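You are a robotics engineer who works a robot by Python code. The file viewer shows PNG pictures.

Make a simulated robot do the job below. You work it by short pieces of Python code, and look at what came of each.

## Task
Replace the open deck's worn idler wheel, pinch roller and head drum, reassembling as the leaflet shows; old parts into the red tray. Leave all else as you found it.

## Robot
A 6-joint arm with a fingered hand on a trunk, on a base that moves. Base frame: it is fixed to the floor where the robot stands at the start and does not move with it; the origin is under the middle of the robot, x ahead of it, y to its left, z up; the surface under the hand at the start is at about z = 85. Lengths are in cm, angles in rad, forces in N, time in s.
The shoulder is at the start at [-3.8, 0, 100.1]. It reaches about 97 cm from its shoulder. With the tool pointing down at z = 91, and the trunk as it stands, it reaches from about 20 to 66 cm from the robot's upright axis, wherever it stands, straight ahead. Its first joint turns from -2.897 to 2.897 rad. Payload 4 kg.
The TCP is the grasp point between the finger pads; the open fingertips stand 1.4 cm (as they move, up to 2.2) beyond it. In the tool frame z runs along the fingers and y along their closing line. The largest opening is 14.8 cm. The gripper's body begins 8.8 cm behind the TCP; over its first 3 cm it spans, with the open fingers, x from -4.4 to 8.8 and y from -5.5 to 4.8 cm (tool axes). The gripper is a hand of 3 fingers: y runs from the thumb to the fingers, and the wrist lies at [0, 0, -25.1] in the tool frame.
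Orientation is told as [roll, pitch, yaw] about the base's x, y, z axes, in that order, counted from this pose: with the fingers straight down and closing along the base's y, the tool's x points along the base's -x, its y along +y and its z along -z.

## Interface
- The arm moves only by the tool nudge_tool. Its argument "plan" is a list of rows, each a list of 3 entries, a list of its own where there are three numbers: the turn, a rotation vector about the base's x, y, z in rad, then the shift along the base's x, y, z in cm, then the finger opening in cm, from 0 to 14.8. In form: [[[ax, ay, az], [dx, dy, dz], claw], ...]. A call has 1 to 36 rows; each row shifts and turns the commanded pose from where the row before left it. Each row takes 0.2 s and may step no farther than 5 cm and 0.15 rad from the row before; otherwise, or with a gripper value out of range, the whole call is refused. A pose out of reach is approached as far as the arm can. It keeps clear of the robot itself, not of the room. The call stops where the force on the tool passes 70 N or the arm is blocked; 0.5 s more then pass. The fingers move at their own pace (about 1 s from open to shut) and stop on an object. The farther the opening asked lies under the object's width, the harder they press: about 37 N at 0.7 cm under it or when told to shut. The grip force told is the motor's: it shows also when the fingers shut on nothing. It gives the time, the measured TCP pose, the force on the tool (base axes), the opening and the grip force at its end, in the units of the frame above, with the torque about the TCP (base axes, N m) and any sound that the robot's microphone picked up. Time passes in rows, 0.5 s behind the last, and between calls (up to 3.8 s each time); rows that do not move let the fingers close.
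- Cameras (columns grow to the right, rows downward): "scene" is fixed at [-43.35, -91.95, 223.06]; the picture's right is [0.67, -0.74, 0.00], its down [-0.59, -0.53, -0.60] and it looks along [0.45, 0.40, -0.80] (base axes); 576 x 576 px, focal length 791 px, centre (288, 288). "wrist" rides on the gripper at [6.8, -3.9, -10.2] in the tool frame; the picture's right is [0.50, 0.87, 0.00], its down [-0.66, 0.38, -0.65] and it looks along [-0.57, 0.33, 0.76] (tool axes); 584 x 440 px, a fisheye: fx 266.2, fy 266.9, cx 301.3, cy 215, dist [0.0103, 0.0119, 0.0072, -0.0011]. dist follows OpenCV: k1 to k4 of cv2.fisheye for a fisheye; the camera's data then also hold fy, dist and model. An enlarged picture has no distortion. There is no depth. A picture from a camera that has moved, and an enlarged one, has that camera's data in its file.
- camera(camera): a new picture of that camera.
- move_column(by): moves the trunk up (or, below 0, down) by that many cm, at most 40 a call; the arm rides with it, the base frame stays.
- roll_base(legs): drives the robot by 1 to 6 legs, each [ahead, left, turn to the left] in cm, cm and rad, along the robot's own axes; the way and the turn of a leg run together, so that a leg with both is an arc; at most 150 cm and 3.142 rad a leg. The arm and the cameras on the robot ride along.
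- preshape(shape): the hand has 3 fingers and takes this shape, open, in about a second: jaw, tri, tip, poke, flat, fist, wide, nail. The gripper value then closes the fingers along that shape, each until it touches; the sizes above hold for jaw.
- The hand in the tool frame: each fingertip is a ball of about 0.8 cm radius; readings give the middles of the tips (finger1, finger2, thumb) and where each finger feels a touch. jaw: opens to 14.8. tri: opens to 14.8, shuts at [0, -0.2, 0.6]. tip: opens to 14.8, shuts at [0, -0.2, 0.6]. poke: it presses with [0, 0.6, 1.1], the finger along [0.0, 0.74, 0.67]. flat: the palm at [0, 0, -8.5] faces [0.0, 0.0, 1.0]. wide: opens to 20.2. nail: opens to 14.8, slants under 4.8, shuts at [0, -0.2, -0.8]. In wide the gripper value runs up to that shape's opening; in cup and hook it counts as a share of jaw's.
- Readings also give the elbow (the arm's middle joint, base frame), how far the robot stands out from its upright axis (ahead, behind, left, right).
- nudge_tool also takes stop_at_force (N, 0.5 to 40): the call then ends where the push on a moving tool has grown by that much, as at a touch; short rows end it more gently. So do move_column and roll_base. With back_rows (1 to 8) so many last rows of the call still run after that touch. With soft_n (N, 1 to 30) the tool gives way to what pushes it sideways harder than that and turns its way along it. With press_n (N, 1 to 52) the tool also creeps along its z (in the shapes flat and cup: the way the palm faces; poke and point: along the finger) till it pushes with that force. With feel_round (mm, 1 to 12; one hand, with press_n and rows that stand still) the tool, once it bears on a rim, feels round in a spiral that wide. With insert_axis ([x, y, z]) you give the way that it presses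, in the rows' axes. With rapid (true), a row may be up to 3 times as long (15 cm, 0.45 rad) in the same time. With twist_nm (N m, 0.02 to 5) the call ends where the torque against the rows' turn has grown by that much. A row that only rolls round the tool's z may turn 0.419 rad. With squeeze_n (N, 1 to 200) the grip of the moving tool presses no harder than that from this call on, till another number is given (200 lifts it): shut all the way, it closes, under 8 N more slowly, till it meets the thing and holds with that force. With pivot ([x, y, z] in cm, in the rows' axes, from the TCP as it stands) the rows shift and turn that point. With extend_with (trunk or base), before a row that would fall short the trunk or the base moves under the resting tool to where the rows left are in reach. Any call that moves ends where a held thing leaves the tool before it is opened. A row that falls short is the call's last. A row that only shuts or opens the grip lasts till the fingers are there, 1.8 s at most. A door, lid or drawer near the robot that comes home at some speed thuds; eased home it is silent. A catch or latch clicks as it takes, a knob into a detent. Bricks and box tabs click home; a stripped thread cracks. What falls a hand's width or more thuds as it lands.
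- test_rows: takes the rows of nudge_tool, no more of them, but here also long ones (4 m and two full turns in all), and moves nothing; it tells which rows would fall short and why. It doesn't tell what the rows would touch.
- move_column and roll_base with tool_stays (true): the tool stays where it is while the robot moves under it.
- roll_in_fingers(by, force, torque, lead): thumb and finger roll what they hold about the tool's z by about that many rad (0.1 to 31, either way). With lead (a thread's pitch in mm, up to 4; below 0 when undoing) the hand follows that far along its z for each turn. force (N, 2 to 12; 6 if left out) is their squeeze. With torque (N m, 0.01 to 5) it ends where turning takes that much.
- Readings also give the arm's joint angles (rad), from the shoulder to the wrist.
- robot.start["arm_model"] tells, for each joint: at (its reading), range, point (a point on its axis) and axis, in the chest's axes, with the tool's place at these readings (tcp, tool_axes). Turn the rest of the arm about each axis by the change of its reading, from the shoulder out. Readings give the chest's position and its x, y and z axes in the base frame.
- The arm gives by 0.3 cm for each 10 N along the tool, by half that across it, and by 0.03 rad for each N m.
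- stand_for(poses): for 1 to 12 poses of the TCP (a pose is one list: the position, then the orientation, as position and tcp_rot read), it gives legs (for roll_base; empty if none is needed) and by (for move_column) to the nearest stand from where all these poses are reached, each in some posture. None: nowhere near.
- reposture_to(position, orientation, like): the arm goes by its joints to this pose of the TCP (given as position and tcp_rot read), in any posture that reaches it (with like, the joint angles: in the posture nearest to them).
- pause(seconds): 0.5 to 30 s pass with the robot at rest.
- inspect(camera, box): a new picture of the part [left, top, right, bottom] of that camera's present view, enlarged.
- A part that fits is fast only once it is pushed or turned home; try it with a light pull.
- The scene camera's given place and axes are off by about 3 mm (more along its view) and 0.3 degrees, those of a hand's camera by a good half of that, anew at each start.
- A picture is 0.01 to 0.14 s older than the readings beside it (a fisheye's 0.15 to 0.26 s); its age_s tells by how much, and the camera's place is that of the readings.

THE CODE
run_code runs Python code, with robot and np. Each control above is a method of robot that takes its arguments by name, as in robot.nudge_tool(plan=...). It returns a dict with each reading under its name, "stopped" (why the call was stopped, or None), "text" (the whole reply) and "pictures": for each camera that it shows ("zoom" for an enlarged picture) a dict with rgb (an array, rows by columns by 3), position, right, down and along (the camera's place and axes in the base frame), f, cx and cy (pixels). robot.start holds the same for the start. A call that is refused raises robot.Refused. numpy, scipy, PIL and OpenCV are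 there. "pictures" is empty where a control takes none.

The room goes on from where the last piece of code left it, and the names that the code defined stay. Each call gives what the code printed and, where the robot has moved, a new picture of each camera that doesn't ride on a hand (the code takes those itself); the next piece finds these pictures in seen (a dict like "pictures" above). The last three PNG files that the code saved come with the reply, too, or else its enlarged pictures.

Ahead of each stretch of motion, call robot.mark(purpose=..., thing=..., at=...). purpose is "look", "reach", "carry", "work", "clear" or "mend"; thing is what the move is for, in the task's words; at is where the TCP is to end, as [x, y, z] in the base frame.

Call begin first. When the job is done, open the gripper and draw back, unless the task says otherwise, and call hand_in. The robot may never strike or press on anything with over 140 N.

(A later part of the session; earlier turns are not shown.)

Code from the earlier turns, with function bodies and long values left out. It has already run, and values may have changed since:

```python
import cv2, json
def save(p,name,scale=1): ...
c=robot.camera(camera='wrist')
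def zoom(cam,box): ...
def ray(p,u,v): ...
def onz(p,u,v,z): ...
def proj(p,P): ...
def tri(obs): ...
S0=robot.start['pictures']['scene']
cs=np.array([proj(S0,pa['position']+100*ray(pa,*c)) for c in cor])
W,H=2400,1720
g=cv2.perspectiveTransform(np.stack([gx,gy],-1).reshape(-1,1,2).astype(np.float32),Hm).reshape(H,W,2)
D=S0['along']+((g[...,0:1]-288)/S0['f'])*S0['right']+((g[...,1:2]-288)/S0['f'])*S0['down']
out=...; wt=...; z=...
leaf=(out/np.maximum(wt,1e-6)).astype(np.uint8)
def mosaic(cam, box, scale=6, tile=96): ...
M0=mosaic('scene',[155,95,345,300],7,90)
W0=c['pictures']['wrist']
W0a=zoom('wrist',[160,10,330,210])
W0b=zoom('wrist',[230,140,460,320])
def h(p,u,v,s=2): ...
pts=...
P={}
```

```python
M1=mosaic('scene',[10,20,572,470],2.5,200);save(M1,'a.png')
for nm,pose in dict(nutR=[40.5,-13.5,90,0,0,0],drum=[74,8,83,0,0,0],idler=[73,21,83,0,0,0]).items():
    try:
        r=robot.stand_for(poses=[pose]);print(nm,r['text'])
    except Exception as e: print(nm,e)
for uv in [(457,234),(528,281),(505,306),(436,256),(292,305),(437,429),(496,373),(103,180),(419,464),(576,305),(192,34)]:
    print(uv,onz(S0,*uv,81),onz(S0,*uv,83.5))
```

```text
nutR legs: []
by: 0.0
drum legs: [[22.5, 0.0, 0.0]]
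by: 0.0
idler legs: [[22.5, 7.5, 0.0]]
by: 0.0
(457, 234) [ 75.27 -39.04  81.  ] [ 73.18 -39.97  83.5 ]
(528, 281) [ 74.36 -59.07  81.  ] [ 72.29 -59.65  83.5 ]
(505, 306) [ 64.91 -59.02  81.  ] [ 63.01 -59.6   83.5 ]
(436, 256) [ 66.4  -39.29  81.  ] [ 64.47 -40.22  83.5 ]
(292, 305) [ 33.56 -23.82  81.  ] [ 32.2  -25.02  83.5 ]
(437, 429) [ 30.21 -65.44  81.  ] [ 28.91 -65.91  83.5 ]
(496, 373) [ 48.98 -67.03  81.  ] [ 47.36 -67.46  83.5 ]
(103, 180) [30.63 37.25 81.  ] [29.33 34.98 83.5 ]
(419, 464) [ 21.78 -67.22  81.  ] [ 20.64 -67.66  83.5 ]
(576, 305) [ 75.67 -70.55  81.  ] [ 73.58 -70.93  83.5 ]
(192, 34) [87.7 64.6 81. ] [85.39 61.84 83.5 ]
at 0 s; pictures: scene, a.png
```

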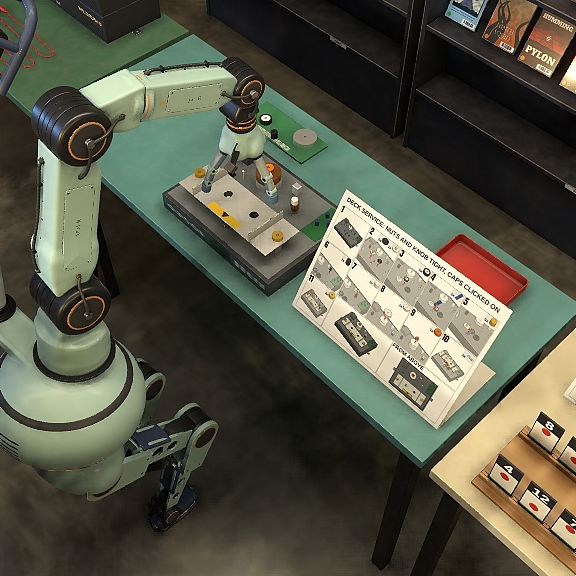

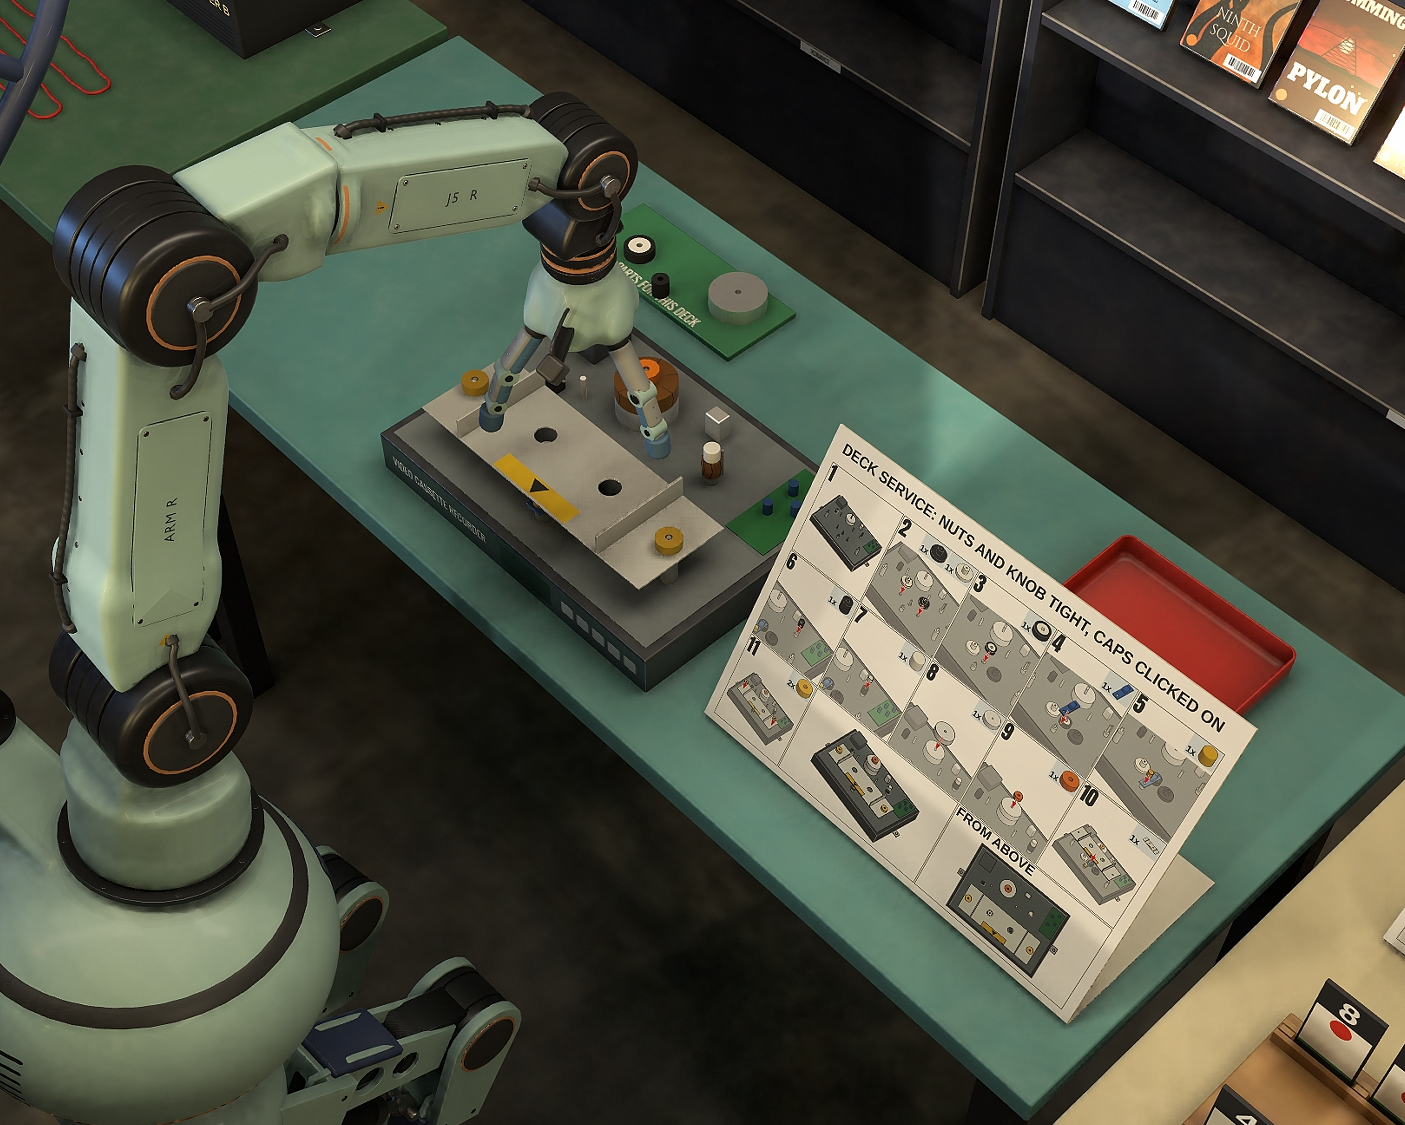

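```python
from scipy.spatial.transform import Rotation as Rot
from scipy.optimize import least_squares
BL=onz(S0,*cs[3],81);BR=onz(S0,*cs[2],81);e=(BR-BL)/np.linalg.norm(BR-BL)
def top(c,B):
    d=ray(S0,*c);t=((B-S0['position'])@e)/(d@e);return S0['position']+t*d
TL=top(cs[0],BL);TR=top(cs[1],BR);print(BL,BR,TL,TR,np.linalg.norm(TL-BL),np.linalg.norm(TR-BR))
AM=robot.start['arm_model']
def fk(q,chest,cax):
    R=np.eye(3);t=np.zeros(3);pts=[]
    for i in range(7):
        p=np.array(AM['point'][i]);ax=np.array(AM['axis'][i])
        pts.append(R@p+t)
        if i==2: continue
        Ri=Rot.from_rotvec(ax/np.linalg.norm(ax)*(q[i]-AM['at'][i])).as_matrix()
        t=t+R@(p-Ri@p);R=R@Ri
    C=np.array(cax).T
    return chest+C@(R@np.array(AM['tcp'])+t),C@R@np.array(AM['tool_axes']).T,np.array([chest+C@p for p in pts])
R0=np.diag([-1.,1,-1])
def Rtool(rpy): return Rot.from_euler('xyz',rpy).as_matrix()@R0
st=robot.start
print(fk(st['joint angles'],np.array(st['chest position']),st['chest axes']))
def ik(pos,rpy,chest,cax,q0=None):
    q0=np.array(st['joint angles'] if q0 is None else q0,float)
    def f(x):
        q=np.insert(x,2,0);p,R,_=fk(q,chest,cax)
        return np.r_[p-pos,30*Rot.from_matrix(R@Rtool(rpy).T).as_rotvec()]
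    s=least_squares(f,np.delete(q0,2));q=np.insert(s.x,2,0)
    return q,np.linalg.norm(s.fun),fk(q,chest,cax)[2]
def segd(a,b,c,d):
    A=a+np.linspace(0,1,60)[:,None]*(b-a);B=c+np.linspace(0,1,60)[:,None]*(d-c)
    return np.linalg.norm(A[:,None]-B[None],axis=-1).min()
for base in [(18,0),(20,-5),(20,-10),(16,-5)]:
    ch=np.array(st['chest position'])+[base[0],base[1],0]
    print('base',base)
    for nm,p in dict(nutR=[40.5,-13.5,90],nutL=[43.5,14.7,90],post=[37.5,0.5,88],nidl=[73,21,83],ndrum=[74,8,83],tray=[66,-44,83.5],trayhi=[66,-44,95],park=[45,35,83]).items():
        q,err,pp=ik(np.array(p),[0,0,0],ch,st['chest axes'])
        print(' ',nm,q,round(err,2),'elbow',pp[3],'clr',round(min(segd(pp[i],pp[i+1],TL,TR) for i in (1,3,4,5) if i<6),1),round(segd(pp[1],pp[3],TL,TR),1))
print(robot.stand_for(poses=[[40.5,-13.5,90,0,0,0],[43.5,14.7,90,0,0,0],[37.5,0.5,88,0,0,0],[73,21,83,0,0,0],[74,8,83,0,0,0],[66,-44,84,0,0,0],[45,35,83,0,0,0]])['text'])
```

```text
[ 33.66 -23.67  81.  ] [ 30.17 -65.52  81.  ] [ 48.8  -24.94 106.59] [ 45.   -66.76 106.92] 29.762297194115916 29.8915584535808
(array([ 39.57,  -4.96, 103.09]), array([[-1., -0.,  0.],
       [-0.,  1.,  0.],
       [-0.,  0., -1.]]), array([[ -7.04,   0.02,  83.62],
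       [ -3.76,   0.02, 100.04],
       [ -1.92,   0.07, 111.13],
       [  6.09,  -0.32, 136.36],
       [ 17.69,  -1.86, 136.17],
       [ 39.56,  -4.96, 128.16],
       [ 39.57,  -4.96, 121.15]]))
base (18, 0)
  nutR [ 0.54 -0.19  0.    2.4   0.14  0.77 -2.2 ] 0.0 elbow [ 18.64   1.8  137.37] clr 14.2 42.1
  nutL [-0.52 -0.12  0.    2.31 -0.14  0.78 -0.96] 0.0 elbow [ 21.09  -0.28 137.04] clr 40.0 41.1
  post [-0.02 -0.33  0.    2.6  -0.01  0.68 -1.54] 0.0 elbow [ 12.91  -0.18 137.65] clr 27.8 42.8
  nidl [-0.36  0.66  0.    1.25 -0.08  1.05 -1.18] 0.0 elbow [ 43.42   9.12 121.98] clr 37.8 35.4
  ndrum [-0.14  0.59  0.    1.36 -0.03  0.99 -1.42] 0.0 elbow [ 43.29   3.36 123.72] clr 33.1 32.3
  tray [ 0.73  0.88  0.    0.87  0.14  1.25 -2.34] 0.0 elbow [ 41.16 -20.84 116.04] clr 9.3 12.8
  trayhi [ 0.75  0.84  0.    0.63  0.13  1.53 -2.32] 0.0 elbow [ 40.27 -20.74 117.57] clr 13.4 14.5
  park [-0.89  0.36  0.    1.93 -0.23  0.74 -0.53] 0.0 elbow [ 31.17  12.89 131.08] clr 41.2 41.3
base (20, -5)
  nutR [ 0.39 -0.3   0.    2.51  0.11  0.76 -2.03] 0.0 elbow [ 16.55  -2.1  137.56] clr 14.2 38.4
  nutL [-0.69 -0.08  0.    2.29 -0.18  0.79 -0.76] 0.0 elbow [ 24.25  -4.44 136.8 ] clr 36.9 36.5
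  post [-0.29 -0.36  0.    2.64 -0.09  0.68 -1.22] 0.0 elbow [ 14.19  -7.78 137.51] clr 27.8 38.2
  nidl [-0.45  0.67  0.    1.25 -0.1   1.05 -1.08] 0.0 elbow [ 44.67   6.35 121.93] clr 33.7 31.6
  ndrum [-0.23  0.57  0.    1.41 -0.05  0.97 -1.31] 0.0 elbow [ 44.32   0.38 124.51] clr 31.2 29.0
  tray [ 0.69  0.71  0.    1.2   0.14  1.09 -2.32] 0.0 elbow [ 41.93 -22.38 121.32] clr 12.0 16.3
  trayhi [ 0.72  0.62  0.    1.04  0.13  1.34 -2.31] 0.0 elbow [ 40.08 -21.19 124.22] clr 18.2 19.6
  park [-0.98  0.43  0.    1.83 -0.23  0.79 -0.43] 0.0 elbow [ 32.9   10.77 129.88] clr 36.9 37.1
base (20, -10)
  nutR [ 0.17 -0.35  0.    2.54  0.05  0.76 -1.77] 0.0 elbow [ 14.5   -8.45 137.6 ] clr 14.2 36.2
  nutL [-0.8   0.01  0.    2.19 -0.2   0.81 -0.64] 0.0 elbow [ 26.38  -7.01 136.16] clr 34.1 33.7
  post [-0.52 -0.3   0.    2.59 -0.15  0.68 -0.94] 0.0 elbow [ 17.18 -13.66 137.48] clr 27.8 35.3
  nidl [-0.52  0.74  0.    1.11 -0.11  1.12 -1.01] 0.0 elbow [ 45.04   3.98 119.82] clr 30.8 28.4
  ndrum [-0.32  0.61  0.    1.35 -0.07  1.   -1.22] 0.0 elbow [ 44.64  -2.39 123.53] clr 28.5 25.9
  tray [ 0.63  0.62  0.    1.36  0.14  1.01 -2.26] 0.0 elbow [ 41.54 -24.53 123.79] clr 12.9 17.7
  trayhi [ 0.65  0.51  0.    1.21  0.12  1.26 -2.25] 0.0 elbow [ 39.14 -23.01 126.91] clr 19.2 21.1
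  park [-1.04  0.52  0.    1.67 -0.22  0.86 -0.4 ] 0.0 elbow [ 33.2    8.92 127.81] clr 34.2 34.4
base (16, -5)
  nutR [ 0.33 -0.21  0.    2.41  0.09  0.76 -1.96] 0.0 elbow [ 15.8   -3.65 137.48] clr 14.2 41.1
  nutL [-0.62 -0.01  0.    2.19 -0.16  0.81 -0.85] 0.0 elbow [ 22.33  -2.99 136.24] clr 39.6 39.4
  post [-0.24 -0.26  0.    2.53 -0.07  0.68 -1.28] 0.0 elbow [ 13.85  -6.41 137.61] clr 27.8 41.2
  nidl [-0.42  0.78  0.    1.02 -0.09  1.16 -1.12] 0.0 elbow [ 42.91   6.89 118.32] clr 34.4 32.6
  ndrum [-0.22  0.67  0.    1.21 -0.05  1.07 -1.34] 0.0 elbow [ 42.72   0.68 121.37] clr 30.1 29.3
  tray [ 0.65  0.81  0.    0.99  0.13  1.19 -2.26] 0.0 elbow [ 39.92 -23.03 118.03] clr 10.0 14.6
  trayhi [ 0.67  0.74  0.    0.79  0.12  1.45 -2.25] 0.0 elbow [ 38.66 -22.52 120.3 ] clr 15.8 17.2
  park [-0.92  0.47  0.    1.74 -0.21  0.83 -0.52] 0.0 elbow [ 30.5   11.09 128.75] clr 39.7 39.7
legs: [[22.5, -7.5, 0.0]]
by: -10.0
at 0 s; pictures: scene
```

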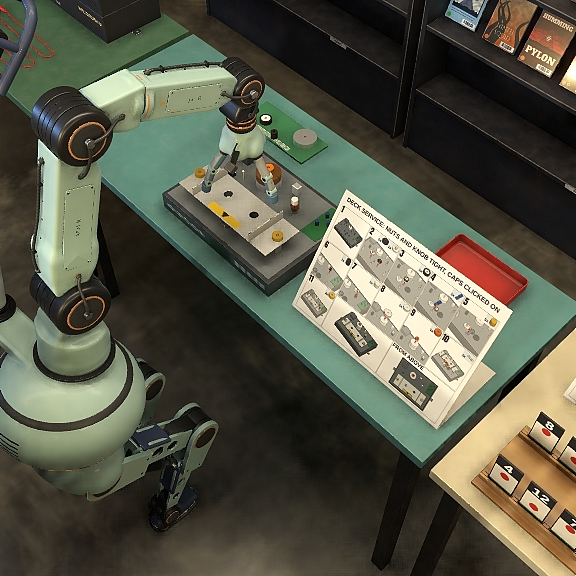

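```python
LAST={'r':robot.start}
def show(r,extra=()):
    LAST['r']=r
    print('t',r.get('t'),'pos',r['position'],'rot',r['tcp_rot'],'F',r['ft_force'],'T',r['ft_torque'],'w',r['grip_width'],'g',r['grasp_force'],'stop',r['stopped'])
    known=('t:','position','tcp_rot','ft_force','ft_torque','grip_width','grasp_force','shape','joint angles','elbow','trunk travel','robot x','stands out','chest')
    for l in r['text'].split('\n'):
        if not l.startswith(known): print('   ',l)
    return r
VIEWS=[dict(name='start',r=robot.start,W=W0,Z=[W0a,W0b])]
def snap(name,boxes=()):
    r=robot.camera(camera='wrist');W=r['pictures']['wrist']
    v=dict(name=name,r=LAST['r'],W=W,Z=[zoom('wrist',b) for b in boxes]);VIEWS.append(v);return v
robot.mark(purpose='reach',thing='the deck (a stand that reaches deck, new parts and red tray)',at=[54.5,-9,103.1])
r=show(robot.roll_base(legs=[[15,-4,0]]));print(r['text'])
v=snap('afterbase');save(v['W'],'a.png',2)
```

```text
t 1.7 pos [54.38, -9.09, 103.15] rot [0.001, -0.001, -0.004] F [0.1, 0.0, 0.1] T [0.02, 0.0, -0.03] w 14.8 g 0.0 stop None
    fingertips: [[7.05, 4.03, 0.55], [-7.09, 4.1, 0.62], [-0.11, -8.21, 0.6]]
t: 1.7
position: [54.38, -9.09, 103.15]
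tcp_rot: [0.001, -0.001, -0.004]
ft_force: [0.1, 0.0, 0.1]
ft_torque: [0.02, 0.0, -0.03]
grip_width: 14.8
grasp_force: 0.0
shape: jaw
fingertips: [[7.05, 4.03, 0.55], [-7.09, 4.1, 0.62], [-0.11, -8.21, 0.6]]
joint angles: [0.134, -0.033, 0.0, 1.756, 0.028, 1.223, -1.712]
elbow: [20.85, -4.6, 136.88]
trunk travel left (down, up): [-15.0, 16.7]
robot x, y, heading: [14.7, -3.8, -0.005]
stands out: [47.9, 31.5, 34.4, 26.0]
chest position: [8.04, -4.14, 100.59]
chest axes: [[0.9805, -0.0026, -0.1964], [0.0026, 1.0, 0.0001], [0.1964, -0.0006, 0.9805]]
at 2 s; pictures: scene, a.png
```

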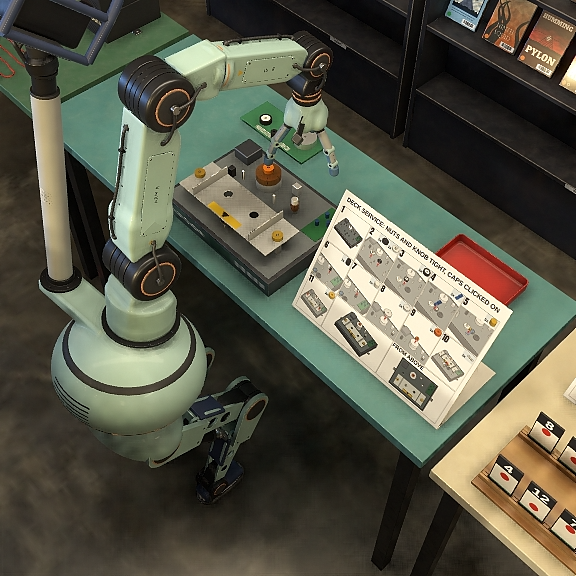

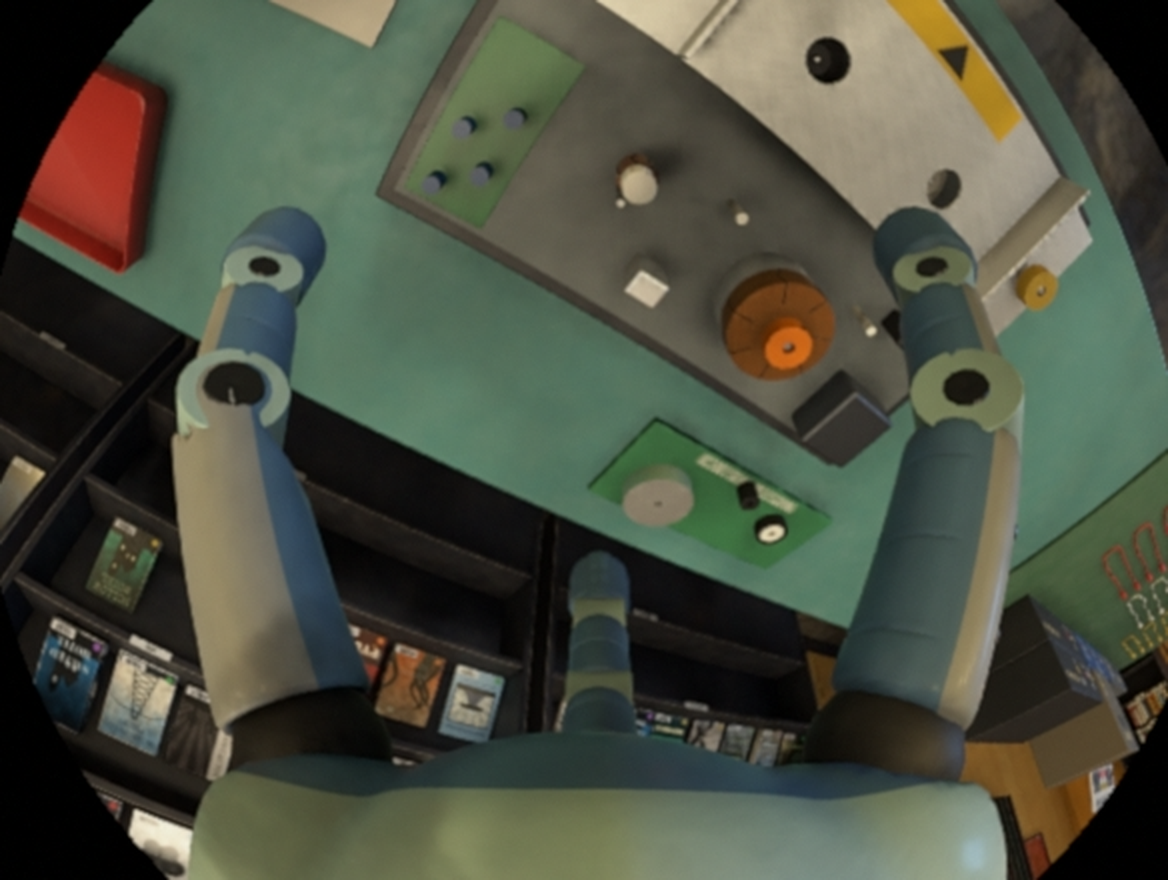

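```python
v=VIEWS[-1]
v['Z']=[zoom('wrist',b) for b in ([195,0,355,160],[340,10,500,200],[285,175,425,295],[470,70,560,170])]
for z,n in zip(v['Z'],'abc'): save(z,n+'.png',2)
M2=mosaic('scene',[155,95,345,300],7,90)
```

```text
at 2 s; pictures: a.png, b.png, c.png
```

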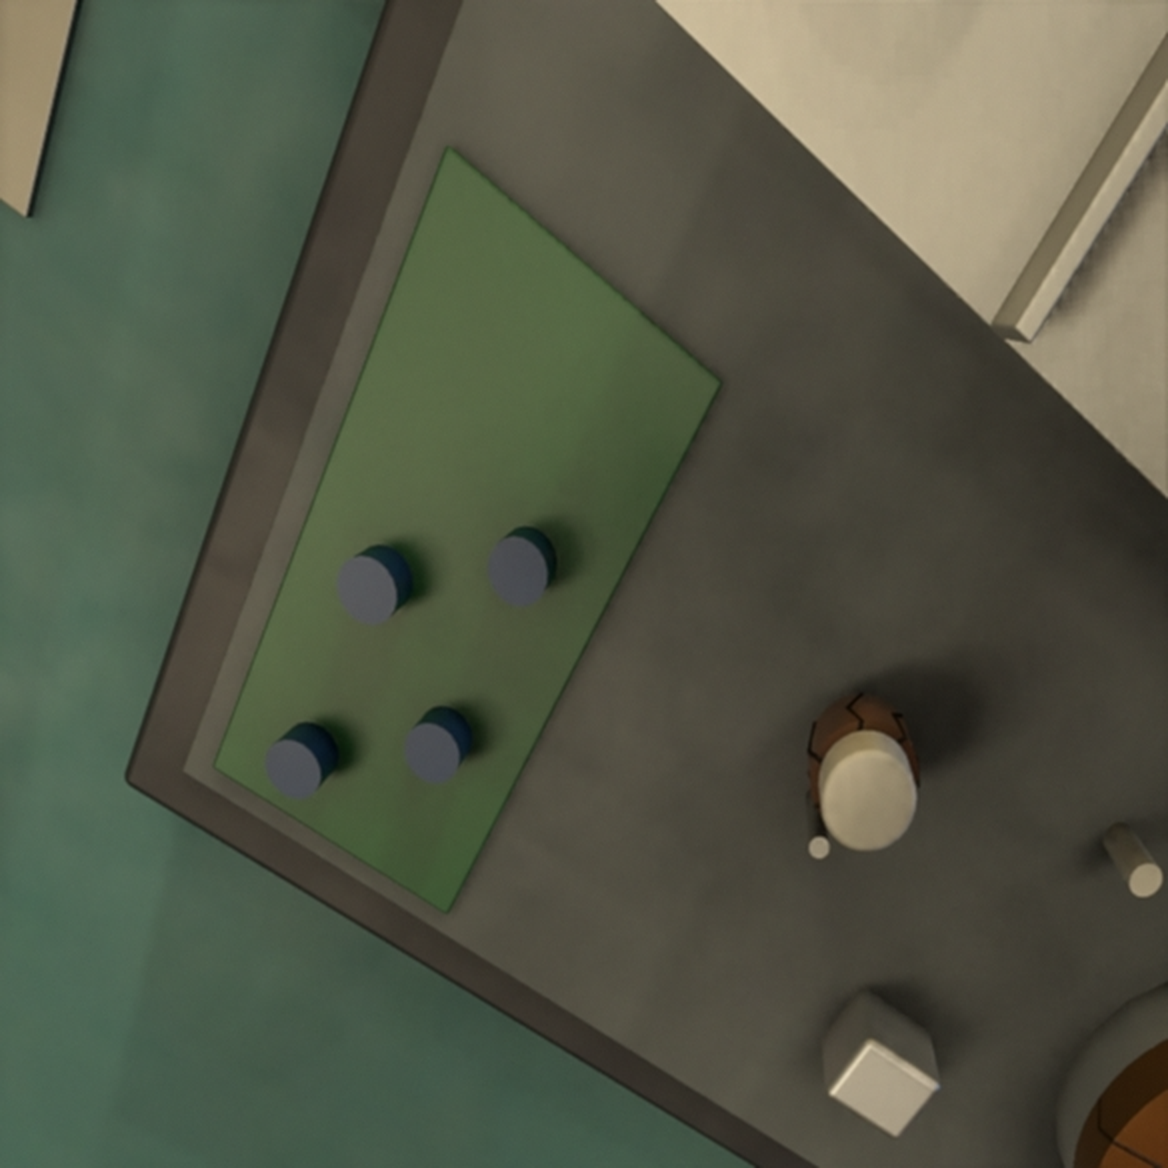

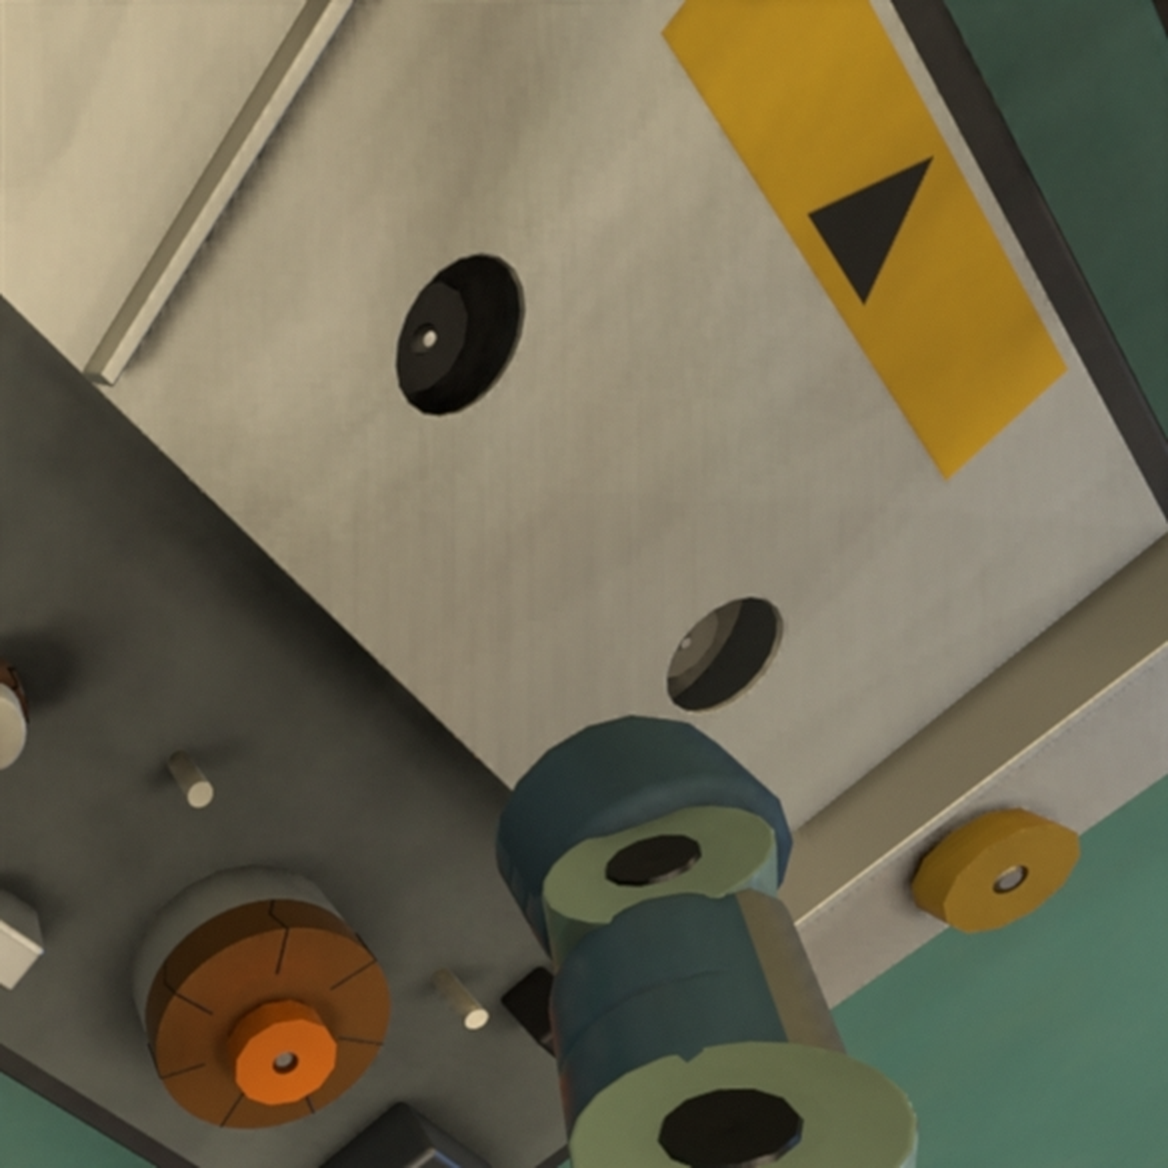

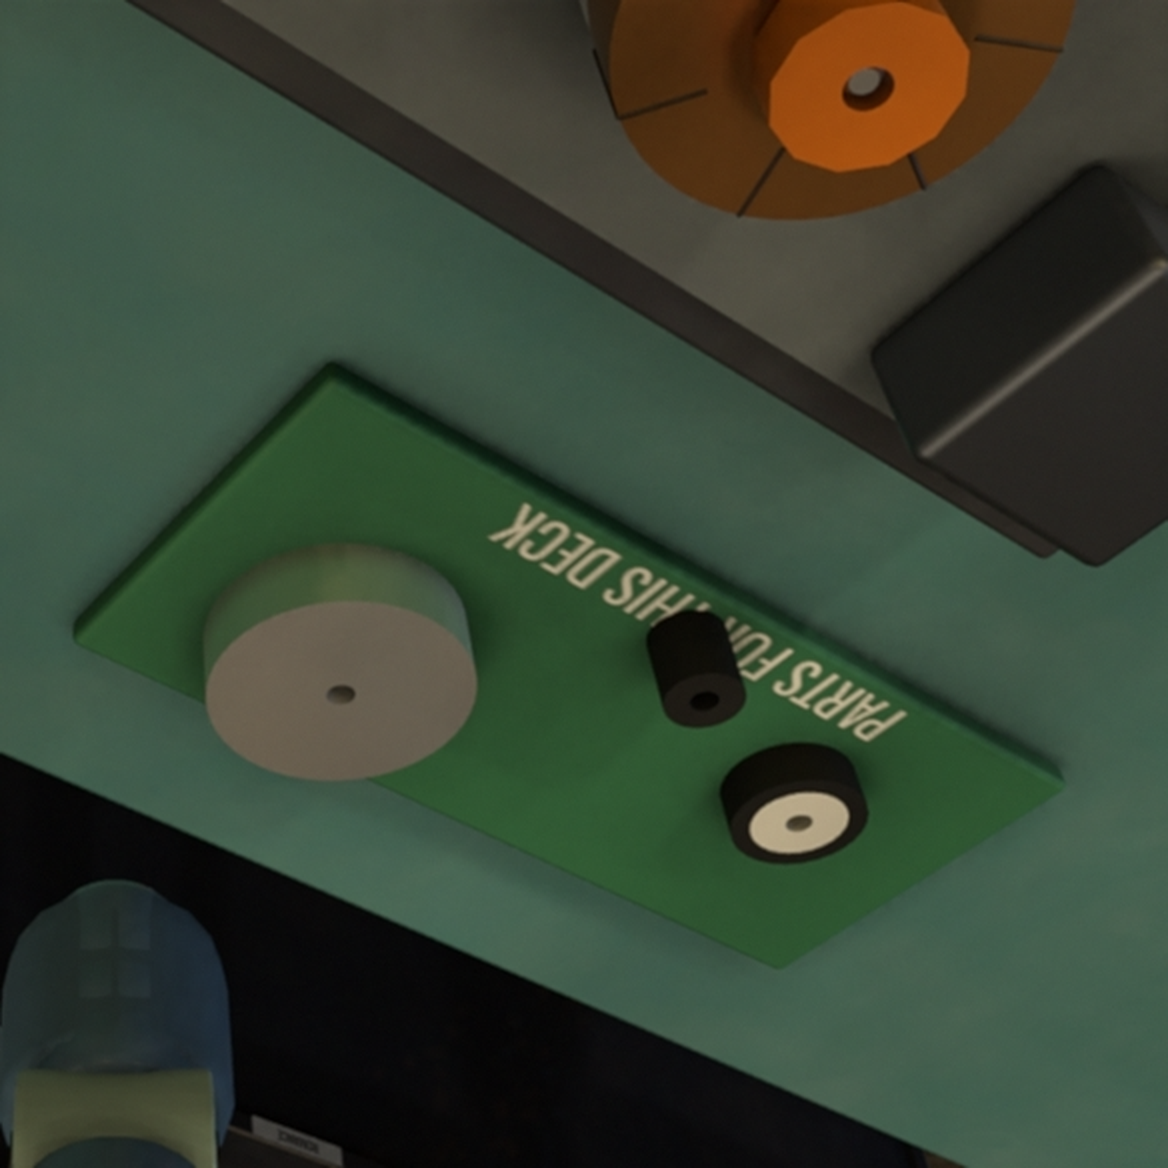

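```python
save(M2,'a.png');save(v['Z'][3],'b.png',2)
```

```text
at 2 s; pictures: a.png, b.png
```

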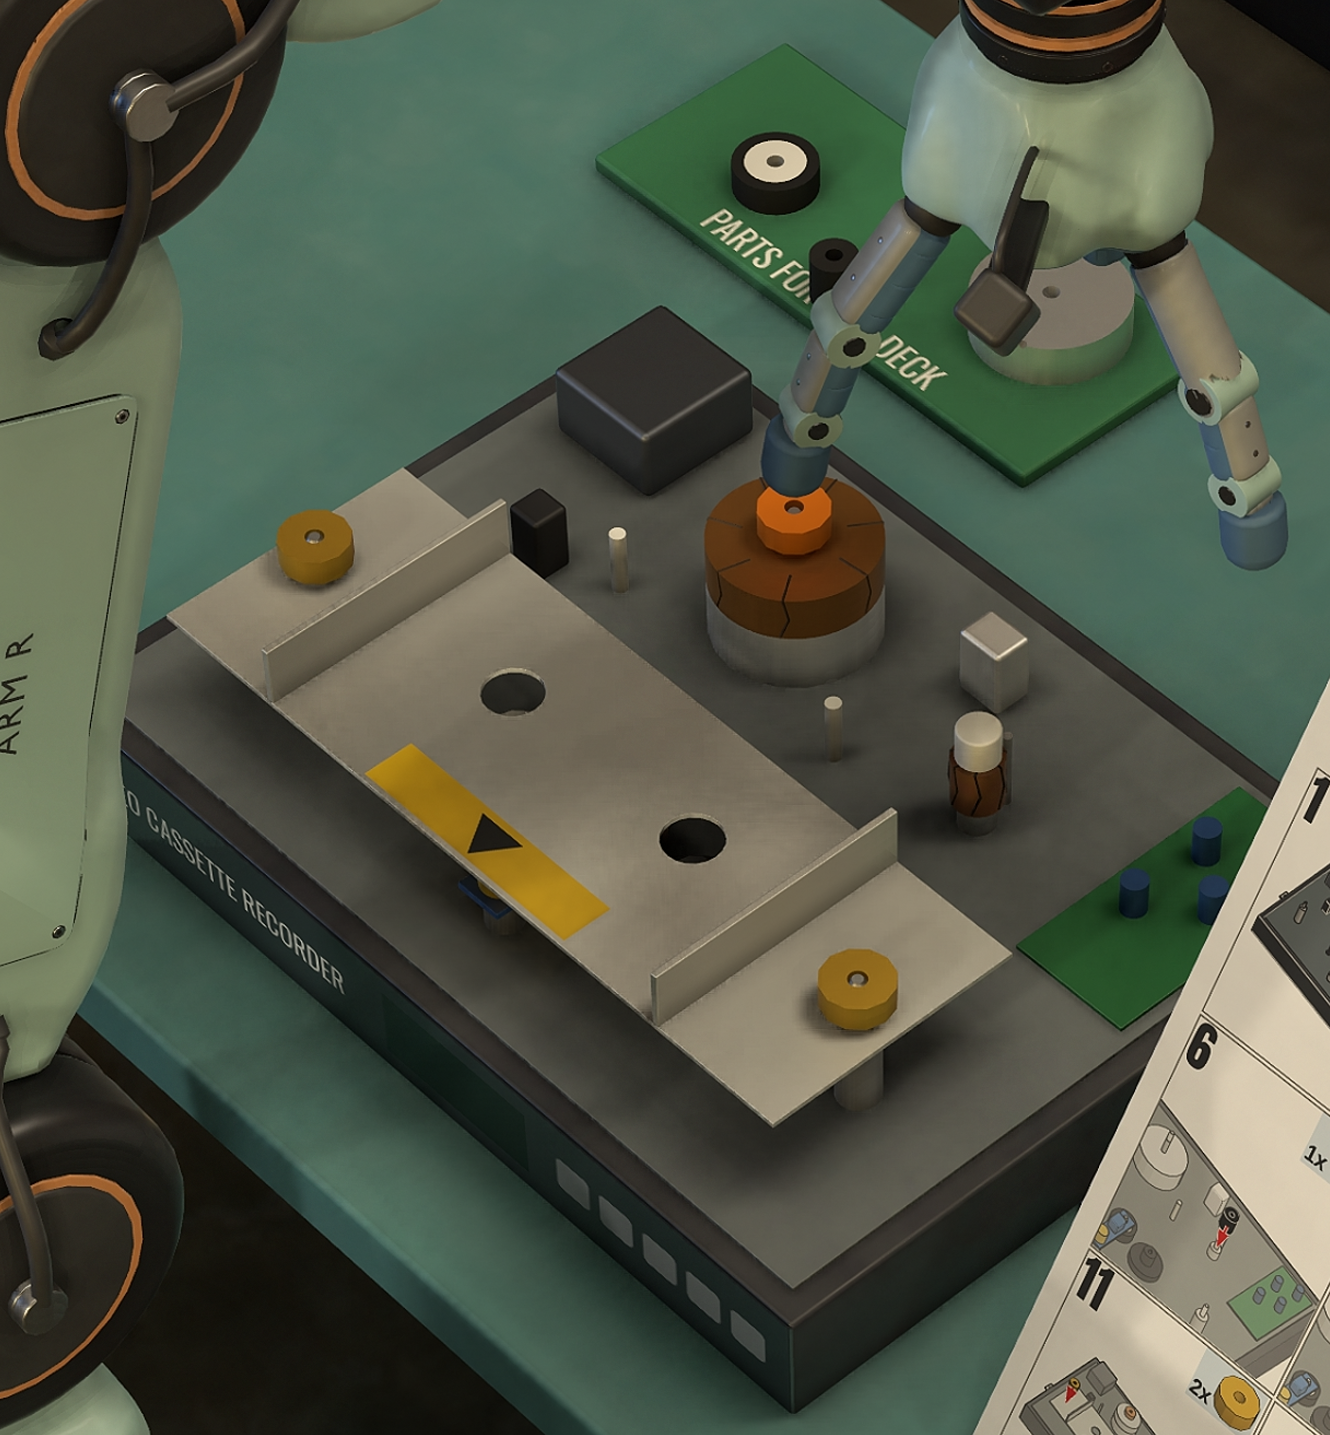

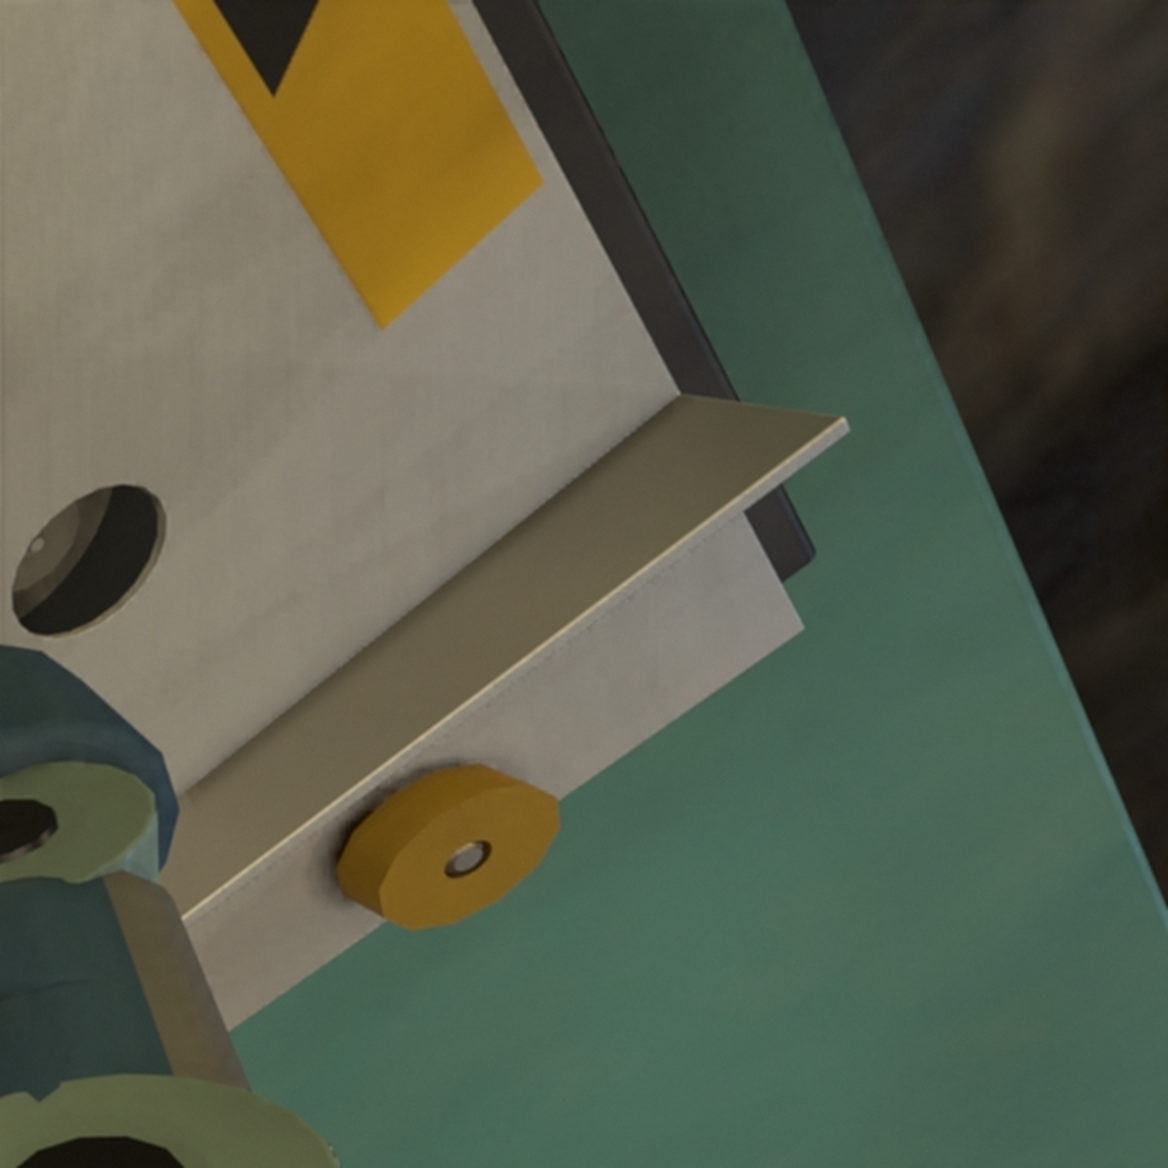

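```python
VIEWS[1]['r']=r
for vi,vv in enumerate(VIEWS):
    for z in [vv['W']]+vv['Z']: z['view']=vi
def snap(name,boxes=()):
    r=robot.camera(camera='wrist');W=r['pictures']['wrist']
    v=dict(name=name,r=LAST['r'],W=W,Z=[zoom('wrist',b) for b in boxes]);VIEWS.append(v)
    for z in [W]+v['Z']: z['view']=len(VIEWS)-1
    return v
def wz(box):
    z=zoom('wrist',box);z['view']=len(VIEWS)-1;VIEWS[-1]['Z'].append(z);return z
Za,Zb,Zc,Zd=VIEWS[1]['Z']
OBS={k:list(o) for k,o in pts.items()}
def add(k,*o): OBS.setdefault(k,[]).extend(o)
OBS['nutL']+= [h(Zd,467,858)]
OBS['knob']=[(M2,794,507),h(W0b,293,633),h(Zc,868,88)]
OBS['capW']+=[h(Za,868,801)]
OBS['plateFL']+=[h(Zd,804,628)]
OBS['ribR_B_top']+=[h(Za,1021,337)]
OBS['ribL_F_top']+=[h(Zd,846,423)]
OBS['holeR']=[(M2,692,838),h(W0b,283,131),h(Zb,460,334)]
OBS['holeL']+=[h(Zd,89,560)]
OBS['pinL']+=[h(Zb,476,1018)]
add('pinR',(M2,833,703),h(W0a,783,1100),h(Za,1145,880))
OBS['newdrum']+=[h(Zc,341,694)]
OBS['newidler']+=[h(Zc,799,823)]
add('newroller',(M0,834,255),h(Zc,705,700))
OBS['pcbFL']+=[h(Za,721,383)]
OBS['pcbFR']+=[h(Za,449,148)]
OBS['tri_tip']+=[h(Zb,934,156)]
add('tri_L',(M2,483,813),h(W0b,613,116),h(Zb,864,305))
add('tri_R',(M2,523,847),h(W0b,541,62),h(Zb,808,214))
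add('lab_BL',(M2,412,743),h(W0b,733,223),h(Zd,383,329))
add('lab_FL',(M2,366,774),h(W0b,800,155),h(Zd,544,182))
add('lab_BR',(M2,609,909),h(W0a,957,670),h(Zb,662,34))
add('lab_FR',(M2,564,940),h(W0a,1017,583))
add('plateBL',(M2,404,467),h(W0b,765,606))
add('cap1',(M2,1134,878),h(W0a,347,928),h(Za,519,571))
add('cap2',(M2,1207,826),h(W0a,313,1017),h(Za,433,752))
add('capstan',(M2,1008,736),h(Za,819,847))
add('matBL',(M2,785,44),h(W0b,468,934),h(Zc,779,968))
add('matFL',(M2,596,160),h(W0b,594,849),h(Zc,1064,785))
OBS['matFR']=[(M2,1023,477),h(W0b,183,672),h(Zc,331,374)]
OBS['matBR']+=[h(Zc,75,638)]
PLANES=[['plateFR','plateBR','plateFL','plateBL','holeR','holeL','tri_tip','tri_L','tri_R','lab_BL','lab_FL','lab_BR','lab_FR'],['nutR','nutL'],['ribR_F_top','ribR_B_top','ribL_F_top'],['pinL','pinR'],['pcbFL','pcbFR'],['matFR','matBR','matBL','matFL'],['cap1','cap2']]
CAL=dict(s=np.zeros(6),w=np.zeros(6),v={})
def camR(p): return np.stack([p['right'],p['down'],p['along']],1)
def corr(p,cal=None,useview=True):
    cal=cal or CAL
    q=dict(p);R=camR(p);pos=np.array(p['position'],float)
    if 'view' in p:
        x=cal['w'];pos=pos+R@x[:3];R=R@Rot.from_rotvec(x[3:]).as_matrix()
        if useview and p['view'] in cal['v']:
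            x=cal['v'][p['view']];pos=pos+x[:3];R=Rot.from_rotvec(x[3:]).as_matrix()@R
    else:
        x=cal['s'];pos=pos+R@x[:3];R=R@Rot.from_rotvec(x[3:]).as_matrix()
    q['position']=pos;q['right'],q['down'],q['along']=R.T
    return q
FIX={}
def BA(verbose=True,only=None):
    keys=[k for k in OBS if len(OBS[k])>=2]
    vs=sorted({o[0]['view'] for k in keys for o in OBS[k] if 'view' in o[0]})
    X0=np.array([tri([(corr(o[0]),o[1],o[2]) for o in OBS[k]])[0] for k in keys])
    # rays in camera frame
    K=[];V=[];Dc=[];Rs=[];Ps=[]
    for i,k in enumerate(keys):
        for p,u,v_ in OBS[k]:
            R=camR(p);K.append(i);V.append(vs.index(p['view']) if 'view' in p else -1);Dc.append(np.linalg.solve(R,ray(p,u,v_)));Rs.append(R);Ps.append(p['position'])
    K,V,Dc,Rs,Ps=map(np.array,(K,V,Dc,Rs,Ps));isw=(V>=0)
    sig=np.where(isw,0.0012,0.00025)
    def unpack(x): return x[:6],x[6:12],x[12:12+6*len(vs)].reshape(-1,6),x[12+6*len(vs):].reshape(-1,3)
    def res(x,raw=False):
        s,w,vv,X=unpack(x)
        m=np.where(isw[:,None],w,s);vv2=np.where(isw[:,None],vv[V],0)
        pos=Ps+np.einsum('nij,nj->ni',Rs,m[:,:3])+vv2[:,:3]
        d=Rot.from_rotvec(vv2[:,3:]).apply(np.einsum('nij,nj->ni',Rs,Rot.from_rotvec(m[:,3:]).apply(Dc)))
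        e=X[K]-pos;L=np.linalg.norm(e,axis=1)[:,None];c=np.cross(e/L,d)
        if raw: return np.linalg.norm(c*L,axis=1)
        out=[(c/sig[:,None]).ravel(),s/np.array([.3,.3,.6,.005,.005,.005]),w/np.array([.17,.17,.3,.003,.003,.003]),(vv/np.array([.03,.03,.03,.001,.001,.001])).ravel()]
        for pl in PLANES:
            z=np.array([X[keys.index(k),2] for k in pl if k in keys])
            if len(z)>1: out.append((z-z.mean())/0.02)
        for k,(val,sg) in FIX.items():
            if k in keys: out.append((X[keys.index(k)]-val)/sg)
        return np.concatenate(out)
    x0=np.r_[CAL['s'],CAL['w'],np.concatenate([CAL['v'].get(i,np.zeros(6)) for i in vs]),X0.ravel()]
    sol=least_squares(res,x0,loss='soft_l1',f_scale=1.5,x_scale='jac',max_nfev=60)
    s,w,vv,X=unpack(sol.x);CAL.update(s=s,w=w,v=dict(zip(vs,vv)))
    cov=np.linalg.inv(sol.jac.T@sol.jac);sd=np.sqrt(np.diag(cov))
    e=res(sol.x,True)
    for i,k in enumerate(keys):
        P[k]=X[i]
        if verbose and (only is None or k in only): print(k,X[i],'sd',unpack(sd)[3][i],'res',e[K==i])
    print('s',s[:3],s[3:]*1000,'w',w[:3],w[3:]*1000,'sd',sd[6:9],sd[9:12]*1000,'cost',round(sol.cost,1))
    if verbose and only is None:
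        for i in vs: print(i,CAL['v'][i][:3],CAL['v'][i][3:]*1000)
BA()
```

```text
nutR [ 40.89 -13.53  90.49] sd [0.23 0.19 0.28] res [0.05 0.02]
nutL [43.02 13.49 90.49] sd [0.24 0.23 0.28] res [0.01 0.01 0.01]
knob [55.04  2.47 90.52] sd [0.25 0.22 0.3 ] res [0.02 0.01 0.  ]
capW [52.39 -8.36 89.23] sd [0.24 0.2  0.3 ] res [0.04 0.06 0.02]
plateFR [ 35.55 -14.79  89.14] sd [0.23 0.19 0.28] res [0.01 0.  ]
plateBR [ 45.9  -15.65  89.13] sd [0.24 0.2  0.28] res [0.12 0.04]
plateFL [37.97 15.54 89.13] sd [0.24 0.23 0.28] res [0.04 0.01 0.02]
ribR_F_top [36.02 -9.25 91.49] sd [0.23 0.19 0.28] res [0.02 0.01]
ribR_B_top [ 46.38 -10.05  91.49] sd [0.23 0.2  0.28] res [0.05 0.01 0.01]
ribL_F_top [37.56 10.05 91.5 ] sd [0.24 0.22 0.28] res [0.02 0.   0.01]
holeR [42.56 -4.62 89.14] sd [0.23 0.2  0.28] res [0.04 0.01 0.01]
holeL [43.27  4.37 89.14] sd [0.24 0.21 0.28] res [0.06 0.04 0.01]
pinL [52.16  8.2  87.54] sd [0.25 0.22 0.29] res [0.03 0.02 0.02]
newdrum [75.61  8.73 82.69] sd [0.35 0.28 0.38] res [0.02 0.05 0.01]
newidler [74.53 21.8  82.03] sd [0.36 0.33 0.39] res [0.02 0.02 0.03]
matFR [69.27  4.45 80.48] sd [0.29 0.24 0.34] res [0.02 0.1  0.06]
matBR [79.13  3.67 80.48] sd [0.32 0.24 0.34] res [0.03 0.04 0.02]
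pcbFL [ 49.   -13.18  85.11] sd [0.24 0.2  0.29] res [0.01 0.02 0.02]
pcbFR [ 48.59 -18.1   85.11] sd [0.24 0.2  0.29] res [0.05 0.03 0.01]
tri_tip [37.16  0.37 89.14] sd [0.23 0.2  0.28] res [0.03 0.01 0.02]
pinR [51.31 -2.77 87.53] sd [0.24 0.21 0.29] res [0.04 0.02 0.  ]
newroller [71.54 15.98 82.77] sd [0.5 0.5 0.6] res [0.01 0.01]
tri_L [38.73  1.28 89.14] sd [0.23 0.21 0.28] res [0.02 0.02 0.01]
tri_R [38.57 -0.73 89.14] sd [0.23 0.2  0.28] res [0.03 0.02 0.  ]
lab_BL [39.34  5.24 89.14] sd [0.24 0.21 0.28] res [0.04 0.02 0.01]
lab_FL [37.37  5.38 89.14] sd [0.23 0.21 0.28] res [0.03 0.01 0.01]
lab_BR [38.54 -4.73 89.14] sd [0.23 0.2  0.28] res [0.02 0.02 0.02]
lab_FR [36.59 -4.57 89.14] sd [0.23 0.2  0.28] res [0.01 0.  ]
plateBL [48.33 14.75 89.14] sd [0.25 0.24 0.28] res [0.05 0.04]
cap1 [ 52.83 -14.94  86.48] sd [0.24 0.2  0.29] res [0.04 0.05 0.01]
cap2 [ 56.23 -15.22  86.47] sd [0.25 0.2  0.29] res [0.05 0.09 0.01]
capstan [53.74 -8.47 88.03] sd [0.24 0.2  0.31] res [0.02 0.01]
matBL [81.14 27.48 80.49] sd [0.34 0.31 0.34] res [0.03 0.15 0.04]
matFL [71.22 28.23 80.49] sd [0.31 0.3  0.34] res [0.02 0.01 0.04]
s [ 0.13 -0.12 -0.77] [-0.65  2.16 -4.59] w [ 0.04 -0.05  0.13] [-1.    0.65 -2.33] sd [0.16 0.16 0.3 ] [1.85 1.72 2.18] cost 26.2
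0 [ 0.02  0.03 -0.01] [ 0.19 -0.05  0.26]
1 [-0.02 -0.03  0.01] [-0.22 -0.09 -0.04]
at 2 s; pictures: none, as the robot has not moved
```

```python
def cur():
    r=LAST['r'];return np.array(r['position'],float),np.array(r['tcp_rot'],float)
def rows_to(wps,rpy=None,claw=None,vmax=3.2,wmax=0.11,rad=2.5,acc=1.2,claw0=None,turn=(0,1),clawspan=(0,1),start=None,vend=0.0):
    """flowing path through the waypoints; corners rounded by rad cm"""
    p0,r0=cur() if start is None else start
    Wp=[p0]+[np.array(w,float) for w in wps]
    pts=[Wp[0]]
    for i in range(1,len(Wp)-1):
        a,b,c=Wp[i-1],Wp[i],Wp[i+1];la=np.linalg.norm(b-a);lc=np.linalg.norm(c-b)
        rr=rad[i-1] if hasattr(rad,'__len__') else rad
        ra=min(rr,la*(1 if i==1 else .5));rc=min(rr,lc*(1 if i==len(Wp)-2 else .5))
        A=b+(a-b)/max(la,1e-9)*ra;C=b+(c-b)/max(lc,1e-9)*rc
        for t in np.linspace(0,1,12): pts.append((1-t)**2*A+2*t*(1-t)*b+t*t*C)
    pts.append(Wp[-1]);pts=np.array(pts)
    s=np.r_[0,np.cumsum(np.linalg.norm(np.diff(pts,axis=0),axis=1))];L=s[-1]
    Ra=Rot.from_euler('xyz',r0);Rb=Ra if rpy is None else Rot.from_euler('xyz',rpy)
    rv=(Rb*Ra.inv()).as_rotvec();ang=np.linalg.norm(rv)
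    for n in range(1,200):
        k=np.arange(n);vv=np.minimum(np.minimum((k+0.6)*acc,(n-k-0.6)*acc+vend),vmax)
        f=np.r_[0,np.cumsum(vv)/vv.sum()]
        tt=np.clip((np.arange(n+1)/n-turn[0])/(turn[1]-turn[0]),0,1);g=0.5*tt+0.5*(3*tt**2-2*tt**3)
        if vv.sum()>=L and np.diff(g).max()*ang<=wmax: break
    Q=np.stack([np.interp(f*L,s,pts[:,j]) for j in range(3)],1)
    c0=CL['c'] if claw0 is None else claw0;c1=c0 if claw is None else claw
    cc=c0+(c1-c0)*np.clip((np.arange(1,n+1)/n-clawspan[0])/(clawspan[1]-clawspan[0]),0,1)
    return [[(rv*(g[i+1]-g[i])).tolist(),(Q[i+1]-Q[i]).tolist(),float(cc[i])] for i in range(n)]
CL={'c':14.8}
def run(rows,**kw):
    r=robot.nudge_tool(plan=rows,**kw);CL['c']=rows[-1][2];return show(r)
def go(wps,rpy=None,claw=None,kw=None,**k):
    rows=rows_to(wps,rpy,claw,**k);assert len(rows)<=36,len(rows)
    return run(rows,**(kw or {}))
def still(n,claw=None): return [[[0,0,0],[0,0,0],float(CL['c'] if claw is None else claw)] for _ in range(n)]
robot.mark(purpose='reach',thing='right nut of the cover plate',at=[40.9,-13.5,90.5])
show(robot.preshape(shape='tip'))
go([[43,-12.8,100],[40.9,-13.5,94.5]],[0,0,0],4.4,rad=5)
v=snap('nutR_hover',[[220,110,380,270],[340,100,540,300]]);save(v['W'],'a.png',2);save(v['Z'][0],'b.png',2);save(v['Z'][1],'c.png',2)
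```

```text
t 2.6 pos [54.39, -9.09, 103.17] rot [0.001, -0.001, -0.004] F [-0.4, -0.6, 0.4] T [-0.01, -0.01, -0.03] w 14.8 g 0.1 stop None
    fingertips: [[7.05, 4.03, 0.55], [-7.09, 4.1, 0.62], [-0.11, -8.21, 0.6]]
t 4.8 pos [40.83, -13.56, 94.48] rot [0.001, -0.001, -0.004] F [0.0, 0.4, 0.3] T [-0.03, 0.01, 0.0] w 4.55 g 0.1 stop None
    fingertips: [[2.31, 1.29, 0.39], [-2.33, 1.25, 0.4], [0.08, -3.01, 0.46]]
    joints allow a turn about the tool's z of: [4.887, -1.047]
at 5 s; pictures: scene, a.png, b.png, c.png
```

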